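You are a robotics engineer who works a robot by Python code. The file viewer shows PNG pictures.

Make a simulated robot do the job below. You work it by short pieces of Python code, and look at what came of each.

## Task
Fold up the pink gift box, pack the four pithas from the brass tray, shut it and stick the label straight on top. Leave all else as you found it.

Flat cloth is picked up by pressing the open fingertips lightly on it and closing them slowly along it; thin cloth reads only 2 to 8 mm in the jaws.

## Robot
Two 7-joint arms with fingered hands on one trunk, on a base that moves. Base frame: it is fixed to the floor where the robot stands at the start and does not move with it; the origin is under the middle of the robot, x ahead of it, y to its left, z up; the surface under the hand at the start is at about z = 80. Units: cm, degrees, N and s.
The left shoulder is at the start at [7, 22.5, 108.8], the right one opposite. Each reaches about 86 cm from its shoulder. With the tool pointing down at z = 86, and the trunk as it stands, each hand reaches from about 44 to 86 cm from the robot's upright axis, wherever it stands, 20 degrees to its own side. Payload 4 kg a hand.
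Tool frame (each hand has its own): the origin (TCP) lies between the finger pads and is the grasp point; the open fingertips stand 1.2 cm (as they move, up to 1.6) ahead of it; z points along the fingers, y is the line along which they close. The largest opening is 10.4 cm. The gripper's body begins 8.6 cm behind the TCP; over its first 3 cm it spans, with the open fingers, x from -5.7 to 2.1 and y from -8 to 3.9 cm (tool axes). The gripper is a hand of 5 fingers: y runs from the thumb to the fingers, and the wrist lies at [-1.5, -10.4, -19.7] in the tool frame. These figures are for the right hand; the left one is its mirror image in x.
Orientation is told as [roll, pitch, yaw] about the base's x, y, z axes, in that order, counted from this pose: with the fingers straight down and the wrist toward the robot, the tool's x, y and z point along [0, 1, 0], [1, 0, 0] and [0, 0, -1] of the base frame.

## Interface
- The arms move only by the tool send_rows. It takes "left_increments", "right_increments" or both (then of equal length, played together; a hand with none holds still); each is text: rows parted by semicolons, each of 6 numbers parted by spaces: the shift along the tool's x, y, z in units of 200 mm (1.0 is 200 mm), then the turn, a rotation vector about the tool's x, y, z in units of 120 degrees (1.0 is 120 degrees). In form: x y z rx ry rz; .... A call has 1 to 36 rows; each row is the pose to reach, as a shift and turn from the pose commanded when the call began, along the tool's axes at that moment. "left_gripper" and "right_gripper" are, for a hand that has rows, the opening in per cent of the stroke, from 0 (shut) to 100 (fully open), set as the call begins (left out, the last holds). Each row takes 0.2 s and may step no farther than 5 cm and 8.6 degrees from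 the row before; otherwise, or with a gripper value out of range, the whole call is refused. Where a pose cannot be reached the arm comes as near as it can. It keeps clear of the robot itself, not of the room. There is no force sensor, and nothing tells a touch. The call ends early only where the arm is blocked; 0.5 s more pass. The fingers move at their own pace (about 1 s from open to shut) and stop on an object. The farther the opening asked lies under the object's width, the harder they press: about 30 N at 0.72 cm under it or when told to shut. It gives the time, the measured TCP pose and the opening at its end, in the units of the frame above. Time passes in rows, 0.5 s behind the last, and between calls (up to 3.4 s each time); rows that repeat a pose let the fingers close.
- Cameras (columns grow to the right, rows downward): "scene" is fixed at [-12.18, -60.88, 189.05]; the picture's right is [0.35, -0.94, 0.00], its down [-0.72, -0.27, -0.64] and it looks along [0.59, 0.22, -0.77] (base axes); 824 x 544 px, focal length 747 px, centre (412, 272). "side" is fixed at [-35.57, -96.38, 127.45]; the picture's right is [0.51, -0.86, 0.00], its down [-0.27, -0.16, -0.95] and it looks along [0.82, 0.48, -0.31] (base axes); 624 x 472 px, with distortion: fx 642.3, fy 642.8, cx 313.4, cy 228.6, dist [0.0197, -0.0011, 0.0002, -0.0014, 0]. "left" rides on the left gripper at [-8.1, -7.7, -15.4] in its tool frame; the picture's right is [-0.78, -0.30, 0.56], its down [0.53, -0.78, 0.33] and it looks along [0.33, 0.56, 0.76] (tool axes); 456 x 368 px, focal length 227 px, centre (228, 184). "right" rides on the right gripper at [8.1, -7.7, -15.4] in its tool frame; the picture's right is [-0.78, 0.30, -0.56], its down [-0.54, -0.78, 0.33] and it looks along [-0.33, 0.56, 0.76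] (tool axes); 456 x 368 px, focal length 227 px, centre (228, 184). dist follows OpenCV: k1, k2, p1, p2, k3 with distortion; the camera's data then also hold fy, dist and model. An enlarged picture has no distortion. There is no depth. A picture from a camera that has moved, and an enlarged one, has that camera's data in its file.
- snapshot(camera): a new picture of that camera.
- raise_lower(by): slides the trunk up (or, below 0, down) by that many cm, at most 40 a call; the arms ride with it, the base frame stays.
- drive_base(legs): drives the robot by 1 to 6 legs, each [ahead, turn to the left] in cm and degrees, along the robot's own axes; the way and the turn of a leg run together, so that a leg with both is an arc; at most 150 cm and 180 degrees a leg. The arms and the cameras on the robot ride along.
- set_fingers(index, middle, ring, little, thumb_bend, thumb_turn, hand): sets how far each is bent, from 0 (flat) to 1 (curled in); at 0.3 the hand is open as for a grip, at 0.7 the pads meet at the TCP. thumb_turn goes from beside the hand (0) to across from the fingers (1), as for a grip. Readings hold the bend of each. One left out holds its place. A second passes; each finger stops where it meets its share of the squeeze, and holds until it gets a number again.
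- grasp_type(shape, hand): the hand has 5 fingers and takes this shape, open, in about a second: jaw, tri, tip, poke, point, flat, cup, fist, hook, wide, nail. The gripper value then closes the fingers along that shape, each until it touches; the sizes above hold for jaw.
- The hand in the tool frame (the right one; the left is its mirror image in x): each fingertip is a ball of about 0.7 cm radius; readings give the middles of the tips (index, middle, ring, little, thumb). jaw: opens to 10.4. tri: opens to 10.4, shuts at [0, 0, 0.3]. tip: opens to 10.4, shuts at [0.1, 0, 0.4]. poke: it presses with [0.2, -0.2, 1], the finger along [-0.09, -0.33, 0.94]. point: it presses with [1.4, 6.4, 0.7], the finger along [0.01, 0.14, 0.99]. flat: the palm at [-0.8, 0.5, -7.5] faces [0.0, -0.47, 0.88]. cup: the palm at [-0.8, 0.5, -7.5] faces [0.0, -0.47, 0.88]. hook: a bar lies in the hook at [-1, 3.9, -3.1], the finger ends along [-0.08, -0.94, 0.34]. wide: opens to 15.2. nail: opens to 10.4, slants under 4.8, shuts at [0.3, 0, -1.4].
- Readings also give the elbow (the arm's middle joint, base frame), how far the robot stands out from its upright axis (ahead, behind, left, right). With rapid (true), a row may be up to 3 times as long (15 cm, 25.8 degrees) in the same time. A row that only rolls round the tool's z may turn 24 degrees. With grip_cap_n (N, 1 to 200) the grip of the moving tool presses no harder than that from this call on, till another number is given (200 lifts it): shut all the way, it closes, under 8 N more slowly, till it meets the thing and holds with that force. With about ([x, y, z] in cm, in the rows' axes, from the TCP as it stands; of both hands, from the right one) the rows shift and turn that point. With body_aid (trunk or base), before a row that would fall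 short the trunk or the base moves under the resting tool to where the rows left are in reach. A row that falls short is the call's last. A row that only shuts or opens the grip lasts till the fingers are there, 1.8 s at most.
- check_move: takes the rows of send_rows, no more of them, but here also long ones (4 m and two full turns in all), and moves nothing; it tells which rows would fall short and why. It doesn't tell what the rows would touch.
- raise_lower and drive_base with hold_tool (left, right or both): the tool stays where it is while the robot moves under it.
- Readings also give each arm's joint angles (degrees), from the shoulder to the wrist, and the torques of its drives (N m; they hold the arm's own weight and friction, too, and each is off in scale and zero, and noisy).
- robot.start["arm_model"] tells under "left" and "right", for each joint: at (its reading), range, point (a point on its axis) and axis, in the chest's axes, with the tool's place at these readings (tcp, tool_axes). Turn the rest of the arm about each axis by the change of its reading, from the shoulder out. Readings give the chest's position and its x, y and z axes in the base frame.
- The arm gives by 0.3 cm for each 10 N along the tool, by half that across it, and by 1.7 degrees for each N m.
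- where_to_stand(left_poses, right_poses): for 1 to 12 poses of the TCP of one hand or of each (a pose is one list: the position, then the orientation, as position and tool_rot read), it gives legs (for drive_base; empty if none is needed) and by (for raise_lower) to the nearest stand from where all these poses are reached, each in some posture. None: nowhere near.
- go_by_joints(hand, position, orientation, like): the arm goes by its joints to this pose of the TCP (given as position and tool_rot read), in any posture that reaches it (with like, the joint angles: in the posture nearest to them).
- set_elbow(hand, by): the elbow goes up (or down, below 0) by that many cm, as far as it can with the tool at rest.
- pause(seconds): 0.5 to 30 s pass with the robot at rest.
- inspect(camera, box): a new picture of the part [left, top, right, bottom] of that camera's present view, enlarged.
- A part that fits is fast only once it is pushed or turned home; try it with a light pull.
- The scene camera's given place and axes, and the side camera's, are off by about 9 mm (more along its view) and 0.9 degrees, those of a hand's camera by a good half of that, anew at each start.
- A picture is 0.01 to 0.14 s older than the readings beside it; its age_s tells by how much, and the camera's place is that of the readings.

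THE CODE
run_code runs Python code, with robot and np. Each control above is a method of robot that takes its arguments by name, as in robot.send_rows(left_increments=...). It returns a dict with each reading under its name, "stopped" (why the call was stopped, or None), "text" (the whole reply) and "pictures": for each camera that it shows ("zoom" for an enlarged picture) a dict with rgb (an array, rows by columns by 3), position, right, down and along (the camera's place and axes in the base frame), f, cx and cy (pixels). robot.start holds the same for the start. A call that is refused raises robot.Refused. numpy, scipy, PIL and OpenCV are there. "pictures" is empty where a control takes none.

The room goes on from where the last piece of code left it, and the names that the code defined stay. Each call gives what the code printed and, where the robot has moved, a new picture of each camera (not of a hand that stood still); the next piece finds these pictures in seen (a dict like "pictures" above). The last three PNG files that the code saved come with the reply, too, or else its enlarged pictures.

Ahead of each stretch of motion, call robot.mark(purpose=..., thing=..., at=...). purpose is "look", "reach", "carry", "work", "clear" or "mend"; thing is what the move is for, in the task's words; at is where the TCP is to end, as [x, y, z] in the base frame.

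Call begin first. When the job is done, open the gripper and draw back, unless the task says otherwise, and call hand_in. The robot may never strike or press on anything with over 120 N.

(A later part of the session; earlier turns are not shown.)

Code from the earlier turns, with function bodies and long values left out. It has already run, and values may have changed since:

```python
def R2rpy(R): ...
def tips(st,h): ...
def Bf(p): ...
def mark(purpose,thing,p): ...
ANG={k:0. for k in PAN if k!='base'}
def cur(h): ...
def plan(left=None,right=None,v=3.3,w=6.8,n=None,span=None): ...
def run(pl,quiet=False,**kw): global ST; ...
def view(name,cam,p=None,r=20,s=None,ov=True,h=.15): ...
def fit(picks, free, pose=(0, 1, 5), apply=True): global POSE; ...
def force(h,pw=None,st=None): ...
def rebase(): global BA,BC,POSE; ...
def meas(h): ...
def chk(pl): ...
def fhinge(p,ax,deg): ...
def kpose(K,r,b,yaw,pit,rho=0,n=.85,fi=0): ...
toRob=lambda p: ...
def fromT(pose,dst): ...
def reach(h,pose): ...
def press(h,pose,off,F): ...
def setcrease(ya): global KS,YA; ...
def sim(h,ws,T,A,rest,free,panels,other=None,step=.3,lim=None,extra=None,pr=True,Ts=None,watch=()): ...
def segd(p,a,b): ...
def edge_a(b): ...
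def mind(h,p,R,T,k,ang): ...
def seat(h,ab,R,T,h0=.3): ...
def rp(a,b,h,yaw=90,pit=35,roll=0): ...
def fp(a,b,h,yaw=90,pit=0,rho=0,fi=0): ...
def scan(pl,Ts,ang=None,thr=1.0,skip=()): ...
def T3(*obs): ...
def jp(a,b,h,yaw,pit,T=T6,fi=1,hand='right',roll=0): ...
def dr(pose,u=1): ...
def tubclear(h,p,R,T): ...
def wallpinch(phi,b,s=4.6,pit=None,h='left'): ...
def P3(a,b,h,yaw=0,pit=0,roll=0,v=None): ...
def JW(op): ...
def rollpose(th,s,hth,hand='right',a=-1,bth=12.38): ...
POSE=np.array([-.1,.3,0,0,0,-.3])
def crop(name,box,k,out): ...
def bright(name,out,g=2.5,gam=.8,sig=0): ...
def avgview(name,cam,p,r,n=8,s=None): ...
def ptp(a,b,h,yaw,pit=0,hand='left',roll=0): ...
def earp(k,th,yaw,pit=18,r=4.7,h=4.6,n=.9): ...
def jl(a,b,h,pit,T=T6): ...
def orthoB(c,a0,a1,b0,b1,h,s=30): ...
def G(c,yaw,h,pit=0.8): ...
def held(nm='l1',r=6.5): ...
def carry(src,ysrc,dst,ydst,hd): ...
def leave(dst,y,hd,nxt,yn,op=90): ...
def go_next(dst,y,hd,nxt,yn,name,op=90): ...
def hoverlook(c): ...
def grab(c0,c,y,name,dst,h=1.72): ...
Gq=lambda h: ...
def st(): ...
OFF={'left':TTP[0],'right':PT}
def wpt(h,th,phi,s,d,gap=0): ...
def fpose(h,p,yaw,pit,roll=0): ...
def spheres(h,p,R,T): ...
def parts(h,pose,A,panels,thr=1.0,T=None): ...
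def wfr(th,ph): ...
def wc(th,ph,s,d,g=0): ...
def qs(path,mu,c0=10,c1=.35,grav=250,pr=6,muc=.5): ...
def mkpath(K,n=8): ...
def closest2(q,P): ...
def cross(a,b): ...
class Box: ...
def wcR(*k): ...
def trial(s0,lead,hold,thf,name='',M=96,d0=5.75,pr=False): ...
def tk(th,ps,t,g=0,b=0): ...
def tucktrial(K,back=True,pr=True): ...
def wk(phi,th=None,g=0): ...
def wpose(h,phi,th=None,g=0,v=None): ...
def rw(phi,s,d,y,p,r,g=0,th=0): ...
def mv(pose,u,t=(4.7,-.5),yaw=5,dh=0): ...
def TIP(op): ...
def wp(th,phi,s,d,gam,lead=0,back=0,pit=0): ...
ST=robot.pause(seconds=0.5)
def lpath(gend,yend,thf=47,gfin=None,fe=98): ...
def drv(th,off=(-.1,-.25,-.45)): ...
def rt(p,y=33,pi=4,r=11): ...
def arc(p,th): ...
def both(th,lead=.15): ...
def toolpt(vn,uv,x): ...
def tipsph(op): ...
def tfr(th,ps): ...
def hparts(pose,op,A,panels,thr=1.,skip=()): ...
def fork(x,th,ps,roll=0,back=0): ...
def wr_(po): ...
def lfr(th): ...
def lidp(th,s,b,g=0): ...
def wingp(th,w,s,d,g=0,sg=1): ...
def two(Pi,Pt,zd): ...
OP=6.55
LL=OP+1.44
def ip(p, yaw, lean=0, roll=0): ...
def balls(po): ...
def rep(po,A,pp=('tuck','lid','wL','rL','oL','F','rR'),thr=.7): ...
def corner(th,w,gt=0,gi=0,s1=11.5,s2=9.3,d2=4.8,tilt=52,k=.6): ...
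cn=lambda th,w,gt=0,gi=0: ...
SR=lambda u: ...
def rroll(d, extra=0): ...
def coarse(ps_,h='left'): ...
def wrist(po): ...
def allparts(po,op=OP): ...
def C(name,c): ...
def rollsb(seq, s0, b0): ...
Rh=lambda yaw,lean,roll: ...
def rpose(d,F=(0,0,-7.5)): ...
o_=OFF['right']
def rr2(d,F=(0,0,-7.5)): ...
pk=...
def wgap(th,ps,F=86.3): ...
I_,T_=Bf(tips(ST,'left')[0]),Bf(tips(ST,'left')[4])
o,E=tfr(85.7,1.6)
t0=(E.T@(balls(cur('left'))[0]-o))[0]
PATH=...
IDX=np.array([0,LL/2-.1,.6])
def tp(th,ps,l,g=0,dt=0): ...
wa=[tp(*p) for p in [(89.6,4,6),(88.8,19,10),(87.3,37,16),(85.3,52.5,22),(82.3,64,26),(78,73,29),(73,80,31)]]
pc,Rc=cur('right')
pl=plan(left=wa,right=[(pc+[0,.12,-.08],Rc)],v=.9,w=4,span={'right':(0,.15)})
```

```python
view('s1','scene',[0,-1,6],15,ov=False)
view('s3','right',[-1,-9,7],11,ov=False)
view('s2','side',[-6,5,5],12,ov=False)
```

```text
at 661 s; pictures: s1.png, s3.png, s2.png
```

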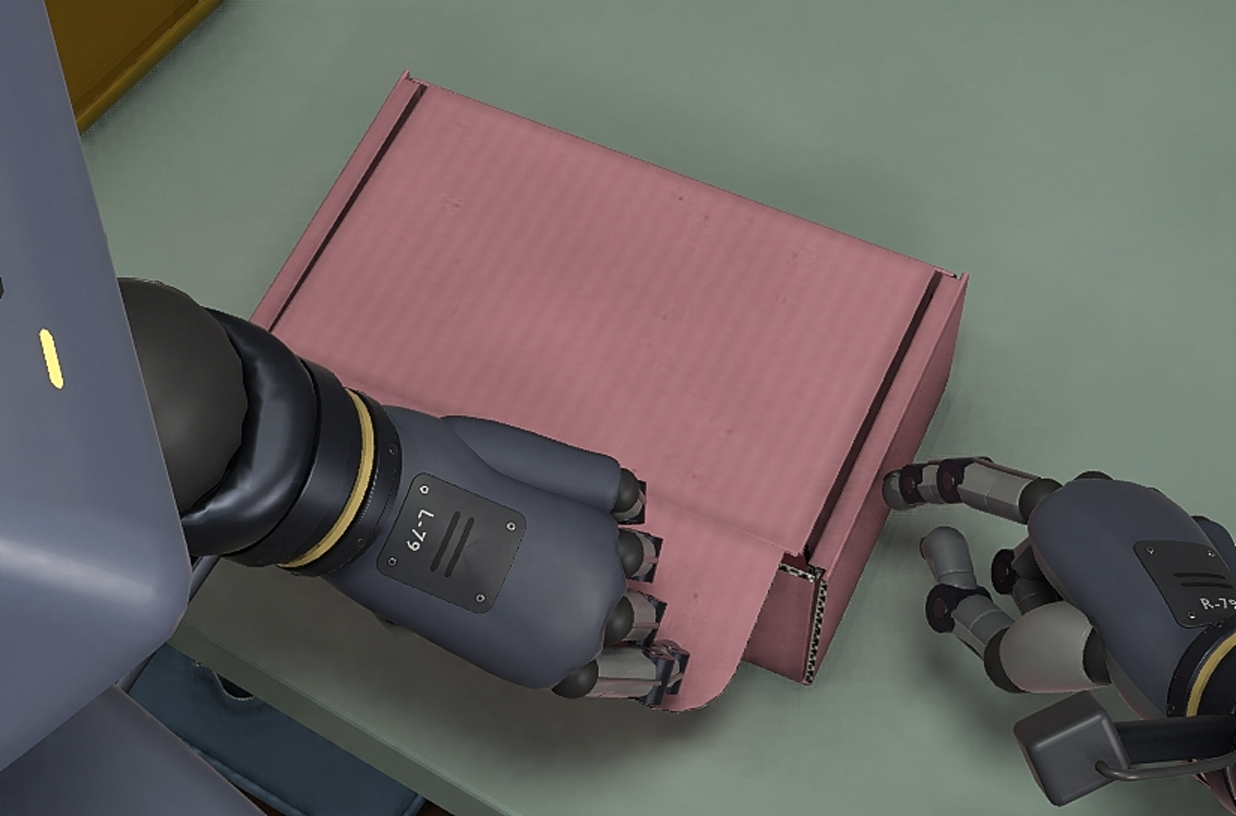

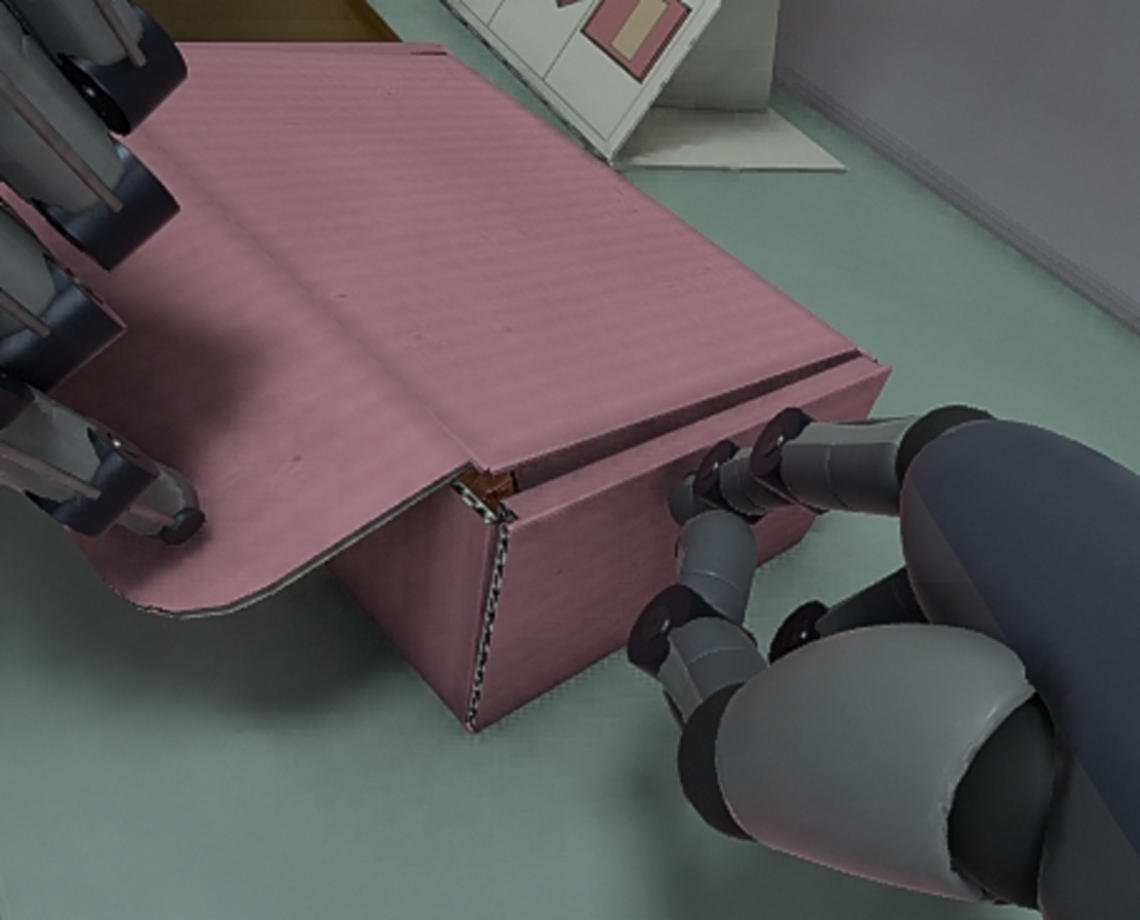

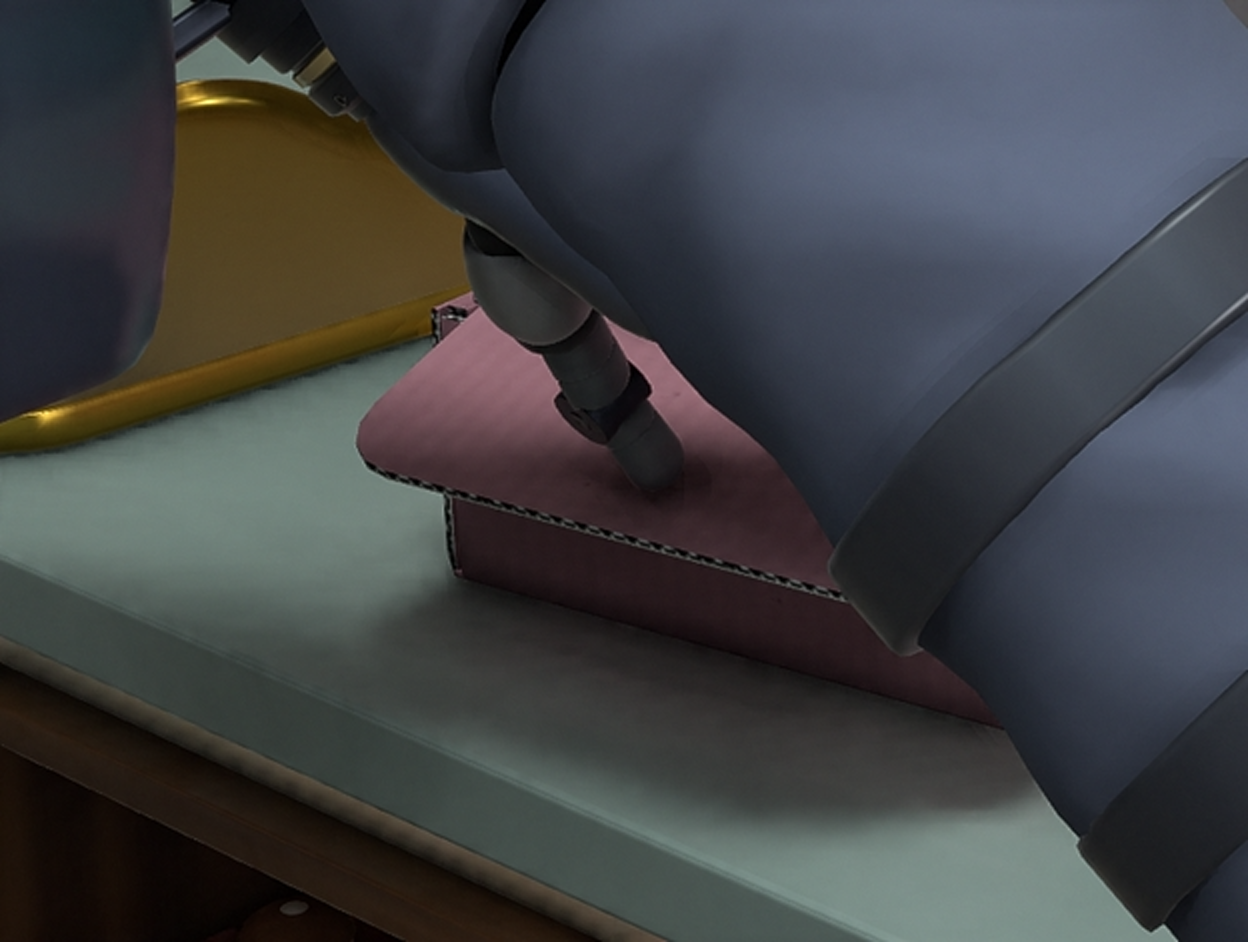

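```python
ANG.update(lid=88,tuck=25);POSE[:]=[2.5,.6,0,0,0,2]
pk=[('s1','oR',(7.2,-19.17,.15),(965,275)),('s1','oL',(7.2,19.17,.15),(406,72)),('s1','F',(-14.57,-11.3,.15),(814,577)),('s1','lid',(28.45,-10.5,.15),(803,555)),('s1','base',(-7.18,-11.6,0),(808,683)),('s1','oR',(-7.2,-19.17,.15),(822,571)),
 ('s3','base',(-7.18,-11.6,0),(472,731)),('s3','F',(-14.57,-11.3,.15),(494,519)),('s3','oR',(-7.2,-19.17,.15),(505,524)),('s3','lid',(28.45,-10.5,.15),(485,470)),('s3','oR',(7.2,-19.17,.15),(888,370)),('s3','tuck',(35.3,-7.9,.15),(140,606)),
 ('s2','base',(-7.18,11.6,0),(456,574)),('s2','tuck',(35.3,7.9,.15),(390,477)),('s2','oL',(-7.2,19.17,.15),(434,310))]
fit(pk,['lid','tuck','F'],pose=(0,1,2,3,4,5),apply=False)
fit(pk,['lid','tuck','F'])
rebase()
I_,T_=balls(meas('left'));o,E=tfr(ANG['lid'],ANG['tuck']);print(I_,T_,E.T@(I_-o),E.T@(T_-o),Bf(tips(ST,'right')[0]).round(2),np.round(R2rpy(meas('left')[1]),1))
view('s1','scene',[-1,-1,6],15)
view('s3','right')
```

```text
pose [2.5  1.06 0.08 0.28 0.43 2.11] {'lid': 88.9, 'tuck': 23.4, 'F': 88.1} res [0.15 0.07 0.04 0.19 0.17 0.2  0.15 0.09 0.05 0.3  0.15 0.26 0.13 0.14
 0.22]
pose [2.6  1.06 0.   0.   0.   1.96] {'lid': 88.6, 'tuck': 22.9, 'F': 88.4} res [0.18 0.09 0.04 0.24 0.14 0.23 0.16 0.1  0.02 0.27 0.19 0.31 0.18 0.18
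 0.12]
box [ 54.82 -37.07  79.79] -3.18
[-12.2   -7.81   7.59] [-11.95  -0.02   7.72] [ 5.30878335 -7.81        1.4854063 ] [ 5.02854477 -0.02        1.51483992] [ -2.2  -12.84   7.24] [ 30.9   0.4 -92.1]
at 661 s; pictures: s1.png, s3.png
```

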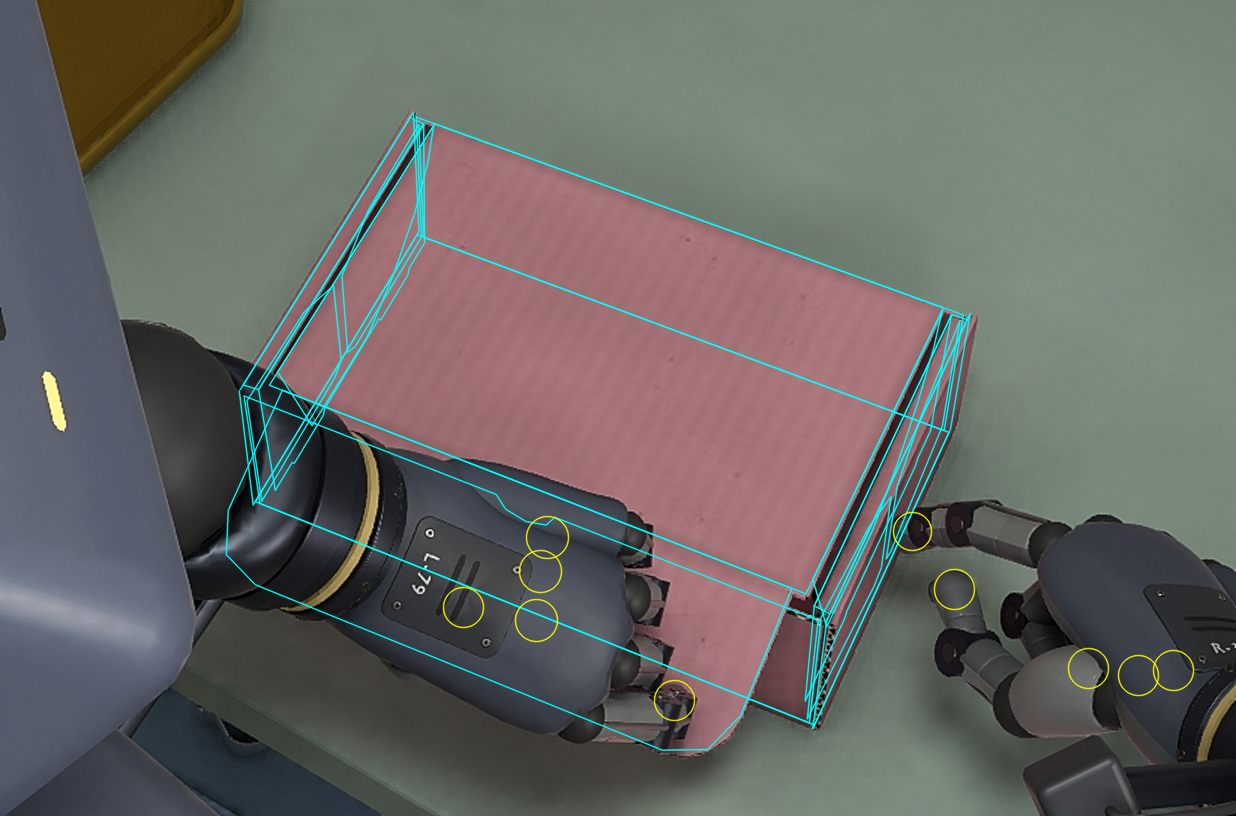

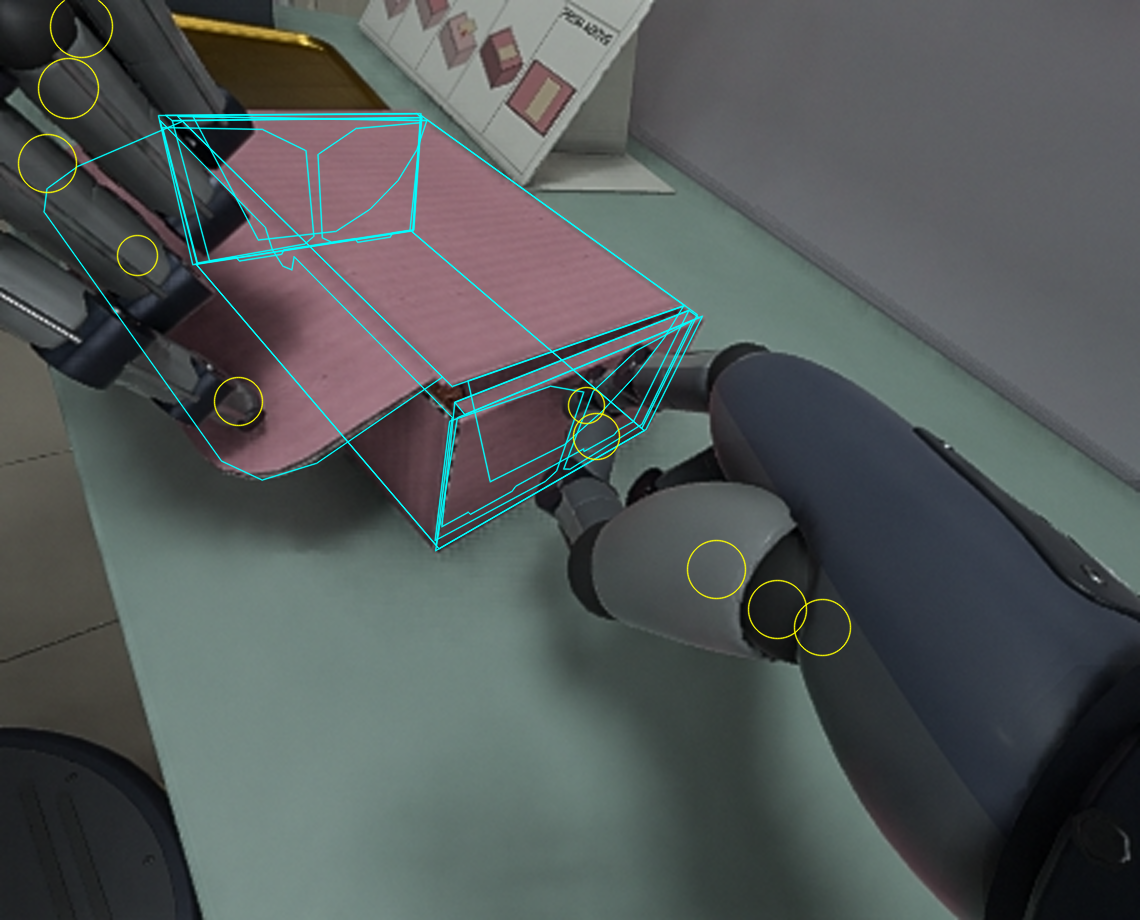

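```python
view('s3','right',[-11,-8,6.5],4.5,ov=True)
view('s2','side',[-11,3,6],7,ov=True)
view('s1','left',[-12,-3,6],8,ov=True)
```

```text
at 661 s; pictures: s3.png, s2.png, s1.png
```

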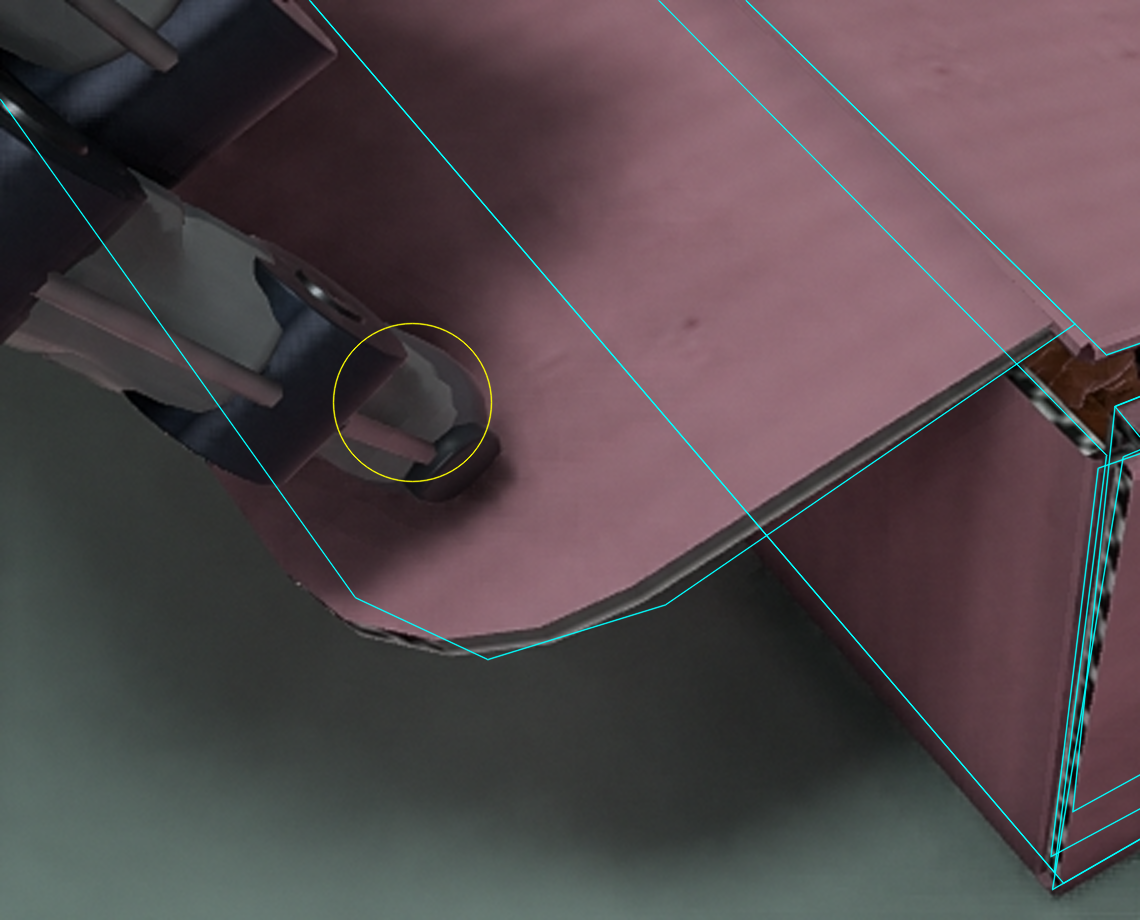

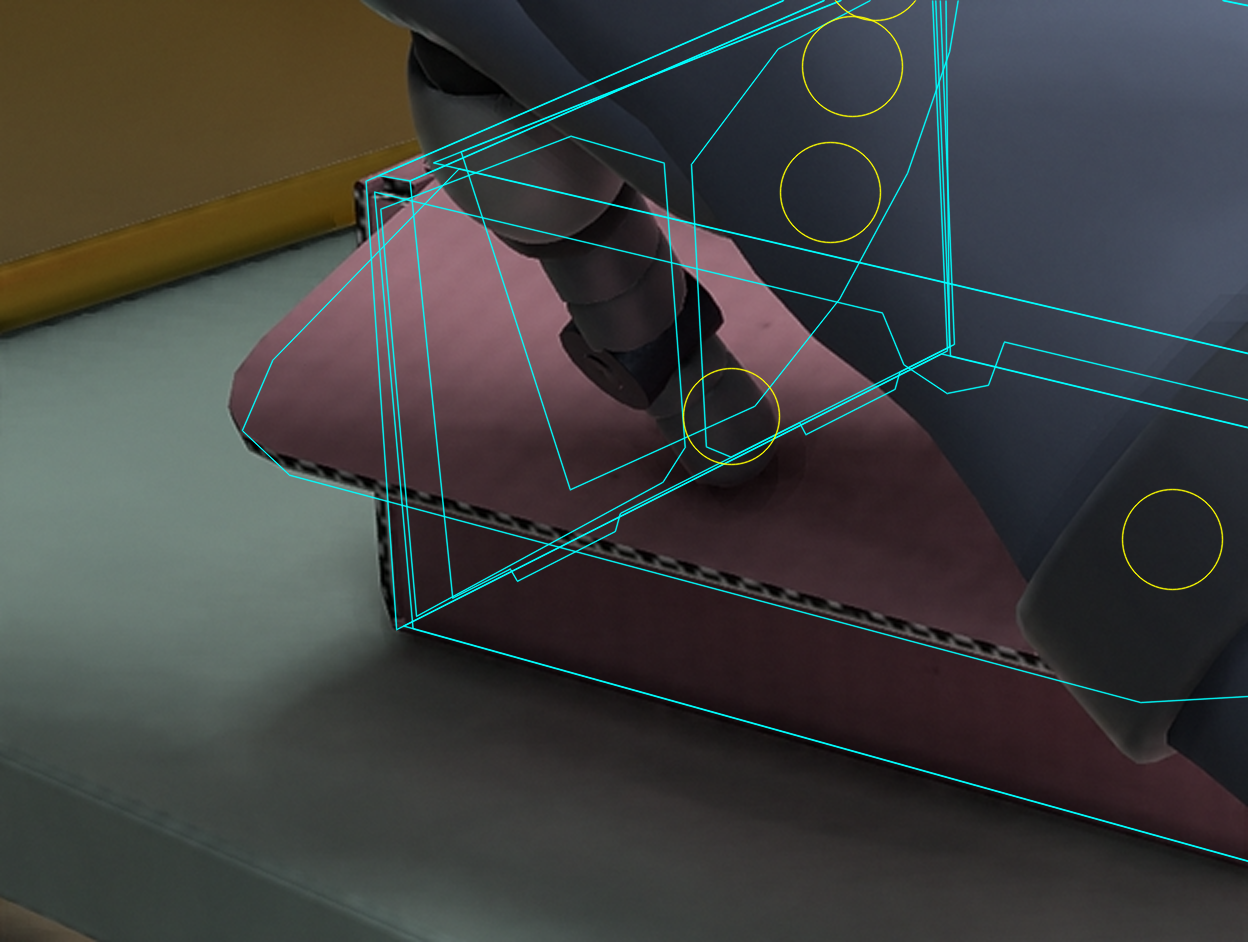

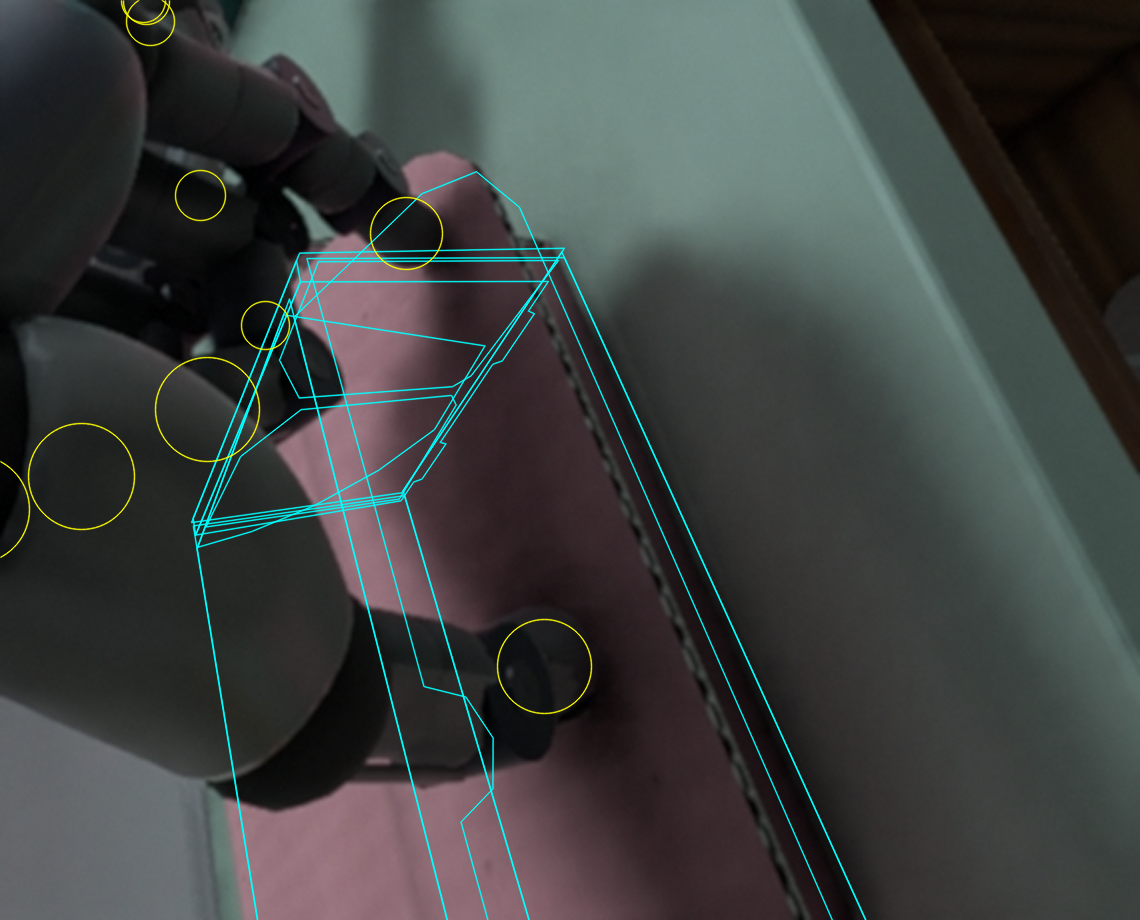

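```python
ANG.update(lid=88.4,tuck=18.5)
BK=np.array([7.03+.85*np.sin(np.radians(38)),-4.2,7.82+.85*np.cos(np.radians(38))]);print(BK)
tipR=Bf(tips(ST,'right')[0])
wr=[rt(tipR+[.8,-.6,2.2],37,4,23),rt([3.5,-10.5,11.6],52,2,14),rt(BK+[0,-.4,1.6],68,0,6),rt(BK+[0,0,.05],70,0,5)]
wr.append(press('right',rt(BK-[0,0,.08],70,0,5),OFF['right'],[-.5,0,-4.5]))
pl=plan(right=wr,v=2.2)
for po in pl['right']: print((po[0]+po[1]@o_).round(2),reach('right',po),parts('right',po,{},['lid','rR','oR','K','wR'],.8,ST['right_fingertips']))
print(parts('right',wr[-2],{'lid':56,'tuck':100},['lid','tuck','wR'],2,ST['right_fingertips']))
if chk(pl):
    mark('mend','gift box (brace its back edge)',wr[-1][0])
    run(pl)
    print(force('right'))
    view('s1','scene',[0,-1,6],15)
    view('s3','right')
```

```text
[ 7.55331225 -4.2         8.48980914]
[ -2.04 -13.17   8.14] 35.3 {}
[ -1.49 -13.47   9.34] 36.5 {}
[ -0.58 -12.99  10.29] 37.6 {}
[  0.96 -12.15  11.11] 39.3 {}
[  2.63 -11.14  11.58] 41.2 {}
[  3.97 -10.07  11.56] 43.0 {}
[ 5.36 -8.47 11.35] 44.8 {}
[ 6.64 -6.64 10.99] 46.6 {}
[ 7.44 -5.11 10.45] 48.1 {}
[ 7.6  -4.29  9.23] 48.9 {'lid:index_tip': 0.7, 'K:index_tip': 0.77}
[ 7.48 -4.43  8.  ] 49.2 {'lid:index': 0.75, 'lid:index_tip': -0.15, 'K:index_tip': -0.27}
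{'lid:index': 1.19, 'lid:index_tip': 0.08, 'lid:thumb': 0.68, 'wR:thumb': 0.87}
11 rows: ok
t 663.9 stopped None
left B [-12.37  -3.92   8.13] rpy [ 30.9   0.4 -92.1] err [-0.03 -0.12  0.11] [-0.2  0.1 -0.2] open 6.81 tip [0.44, 0.93, 0.95, 0.96, 0.44, 1.0]
   tips [[-12.29, -7.93, 7.81], [-13.98, -3.54, 12.61], [-13.04, -3.25, 14.12], [-12.45, -3.25, 15.36], [-12.0, 0.14, 7.85]]
   q [26.0, 20.2, -60.5, 134.7, -159.4, 81.1, 157.3] tau [7.31, -1.22, 2.73, 4.59, -0.28, -0.88, -0.02]
right B [  6.72 -10.9    8.14] rpy [ 5.1  0.6 69.9] err [ 0.06 -0.06  0.2 ] [ 0.3  0.2 -0.2] open 0.0 point [0.28, 1.0, 1.0, 1.0, 0.98, 0.87]
   tips [[7.67, -4.54, 8.2], [7.85, -11.95, 13.82], [9.23, -12.86, 14.24], [10.42, -13.21, 14.49], [6.33, -7.42, 11.0]]
   q [47.6, 28.0, -40.4, 87.1, 74.3, -81.7, -33.1] tau [12.98, 4.24, 3.97, 2.33, 0.5, 0.24, -0.25]
(array([-1.1, -0.6, -2.2]), array([-0.34,  1.61,  0.05, -0.6 ,  0.19,  0.03, -0.19]))
at 664 s; pictures: scene, right, side, s1.png, s3.png
```

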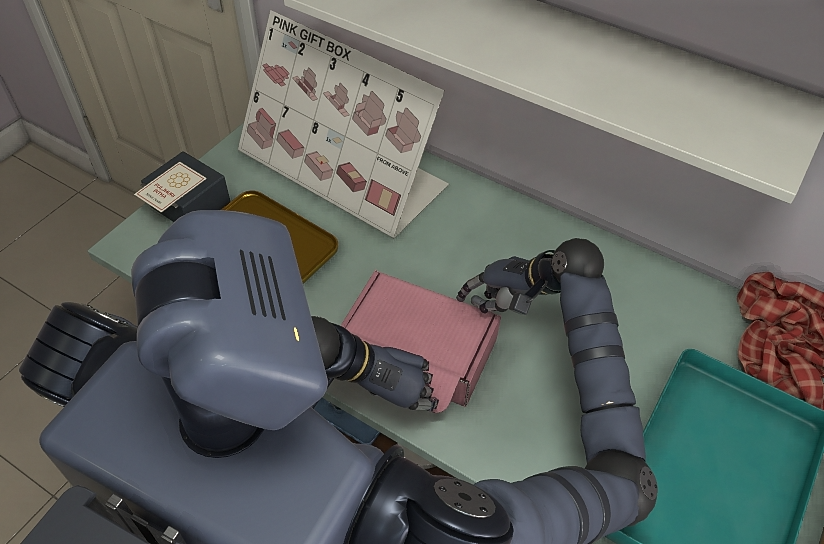

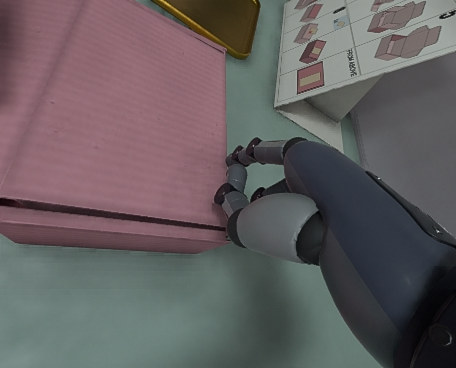

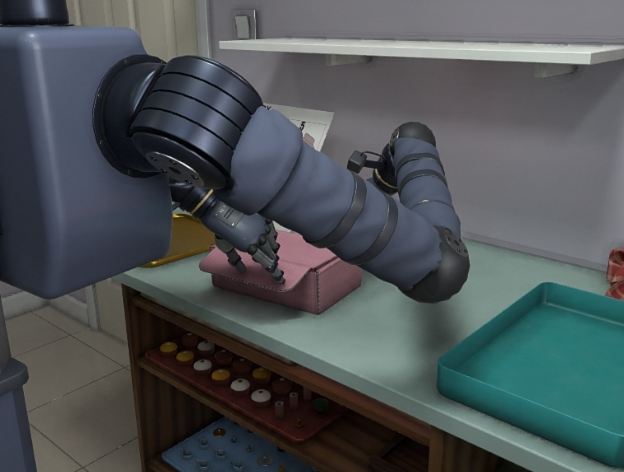

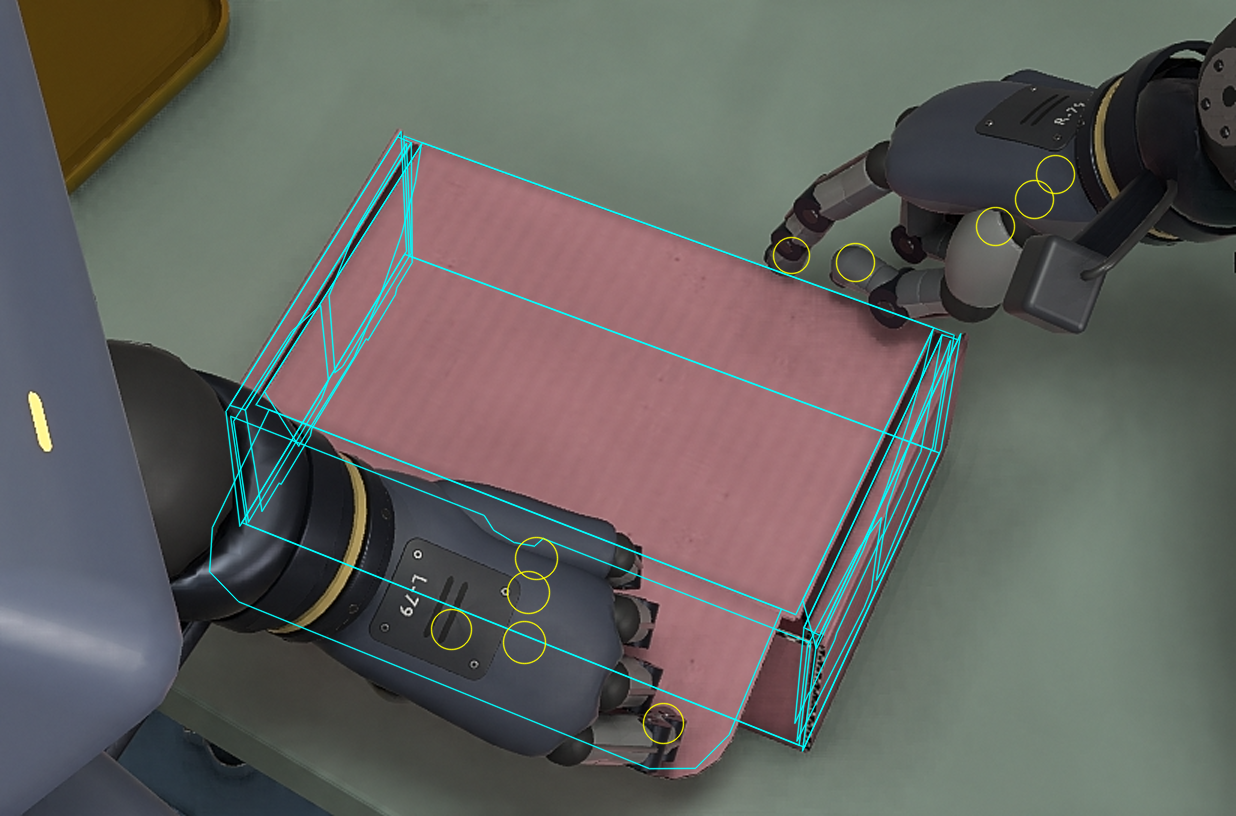

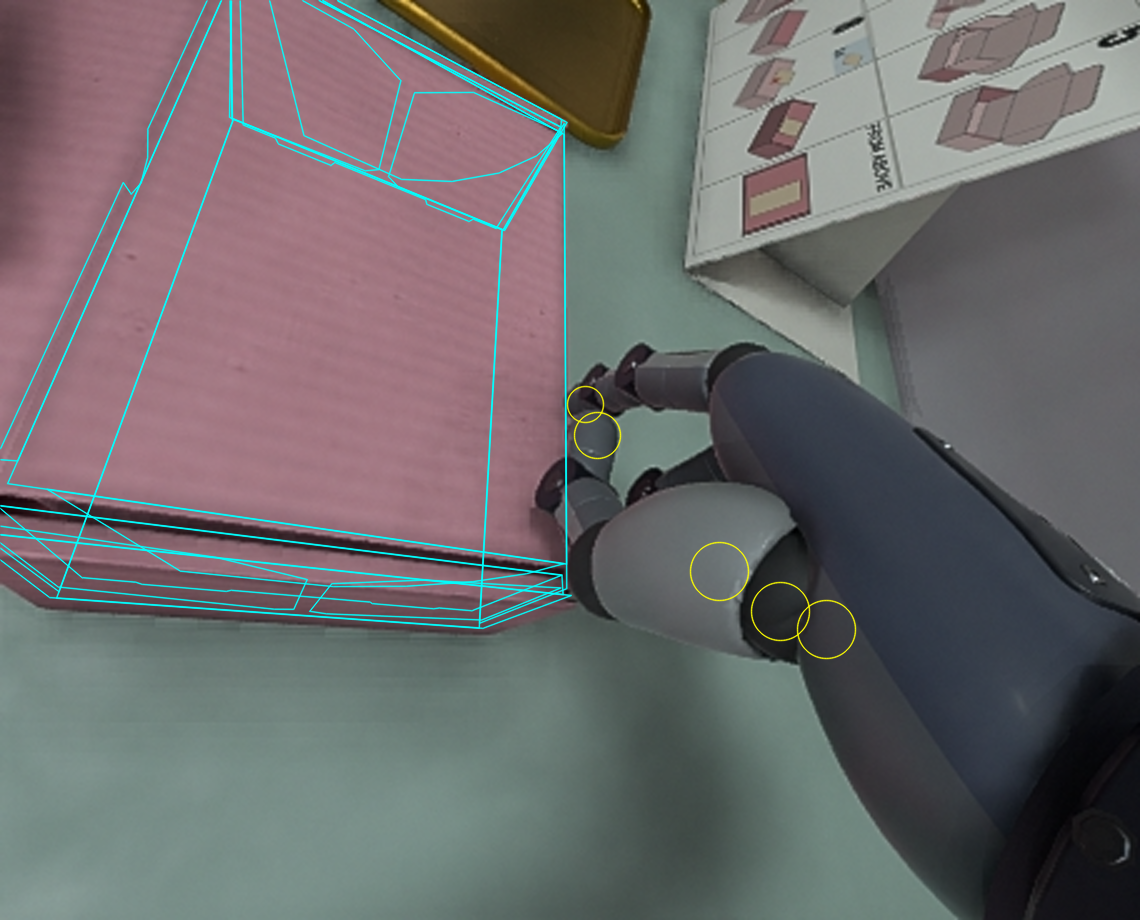

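```python
I_=balls(cur('left'))[0];o,E=tfr(88.4,18.5);q_=E.T@(I_-o);print(q_)
off=E[:,2]*min(q_[2]-.85,.3);print(off)
def tp(th,ps,l,Fn=0,Ft=0,dt=0):
    t=5.9-.7*np.radians((th+ps-107)-(l-31))+dt;o,E=tfr(th,ps)
    return press('left',ip(tk(th,ps,t,0,-6.9)+off,-90,l,-.6),IDX,-Fn*E[:,2]-Ft*E[:,0])
wa=[tp(88.5,20,31,1),tp(87.3,37,31,3.5),tp(85.3,52.5,31.5,4),tp(82.3,64,32,4,1),tp(78,73,32,4,2),tp(75,77.5,32,4,2)]
rb=press('right',rt([7.67,-4.35,8.2],70,0,5),OFF['right'],[-3.5,0,-3.5])
pl=plan(left=wa,right=[rb],v=.7,w=4,span={'right':(.25,.7)})
for po in pl['left']: print(*balls(po))
print(rb[0]+rb[1]@o_,cur('right')[0]+cur('right')[1]@o_)
if chk(pl):
    mark('work','tuck flap of the gift box lid',wa[-1][0])
    run(pl)
    print(force('right'),force('left'))
    ANG.update(lid=75,tuck=77.5)
    view('s1','scene',[-2,0,7],16)
    view('s3','right')
    view('s2','side',[-6,-3,6],14)
```

```text
[ 5.43311632 -7.7         0.88365834]
[-0.00978455  0.          0.03220475]
[-12.42  -7.29   7.37] [-12.29   0.49   7.53]
[-12.56  -6.86   7.07] [-12.61   0.93   7.24]
[-12.32  -6.79   6.5 ] [-12.38   1.     6.69]
[-11.83  -6.75   5.87] [-11.91   1.03   6.07]
[-11.26  -6.74   5.44] [-11.36   1.04   5.65]
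[-10.6   -6.74   5.33] [-10.71   1.04   5.53]
[-9.96 -6.77  5.64] [-10.08   1.02   5.82]
[-9.53 -6.8   6.18] [-9.66  0.99  6.34]
[-9.2  -6.81  6.81] [-9.33  0.98  6.96]
[-9.05 -6.81  7.16] [-9.18  0.98  7.31]
[ 7.23284461 -4.52164543  7.87586137] [ 7.47918555 -4.4294043   8.00219818]
10 rows: ok
t 666.4 stopped None
left B [-9.63 -2.96  7.65] rpy [ 32.4   0.6 -90. ] err [-0.21 -0.04 -0.05] [-0.   0.4 -0.7] open 6.53 tip [0.45, 0.93, 0.95, 0.96, 0.44, 1.0]
   tips [[-9.34, -6.93, 7.3], [-11.37, -2.66, 12.09], [-10.48, -2.35, 13.63], [-9.93, -2.33, 14.88], [-9.32, 0.94, 7.52]]
   q [26.8, 21.5, -58.7, 132.2, -159.4, 78.6, 156.5] tau [9.06, 0.32, 4.37, 2.4, -1.2, -0.72, -0.14]
right B [  6.48 -10.94   8.06] rpy [ 5.2  0.7 69.8] err [ 0.01 -0.01  0.26] [ 0.1 -0.3 -0.9] open 9.61 point [0.28, 1.0, 1.0, 1.0, 0.98, 0.87]
   tips [[7.51, -4.48, 8.23], [7.62, -11.99, 13.74], [9.01, -12.9, 14.16], [10.19, -13.26, 14.4], [6.11, -7.46, 10.92]]
   q [47.4, 28.2, -40.3, 87.2, 74.6, -81.7, -33.2] tau [11.48, 4.16, 2.57, 2.22, 0.64, -1.29, -0.4]
(array([-6.6, -3.7, -3.7]), array([ 0.52, -0.08, -0.07, -0.32,  0.22, -0.04, -0.41])) (array([ 5.1, -0.1, -2.2]), array([-0.23, -0.69,  0.04, -0.02,  0.  ,  0.02, -0.03]))
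at 666 s; pictures: scene, right, left, side, s1.png, s3.png, s2.png
```

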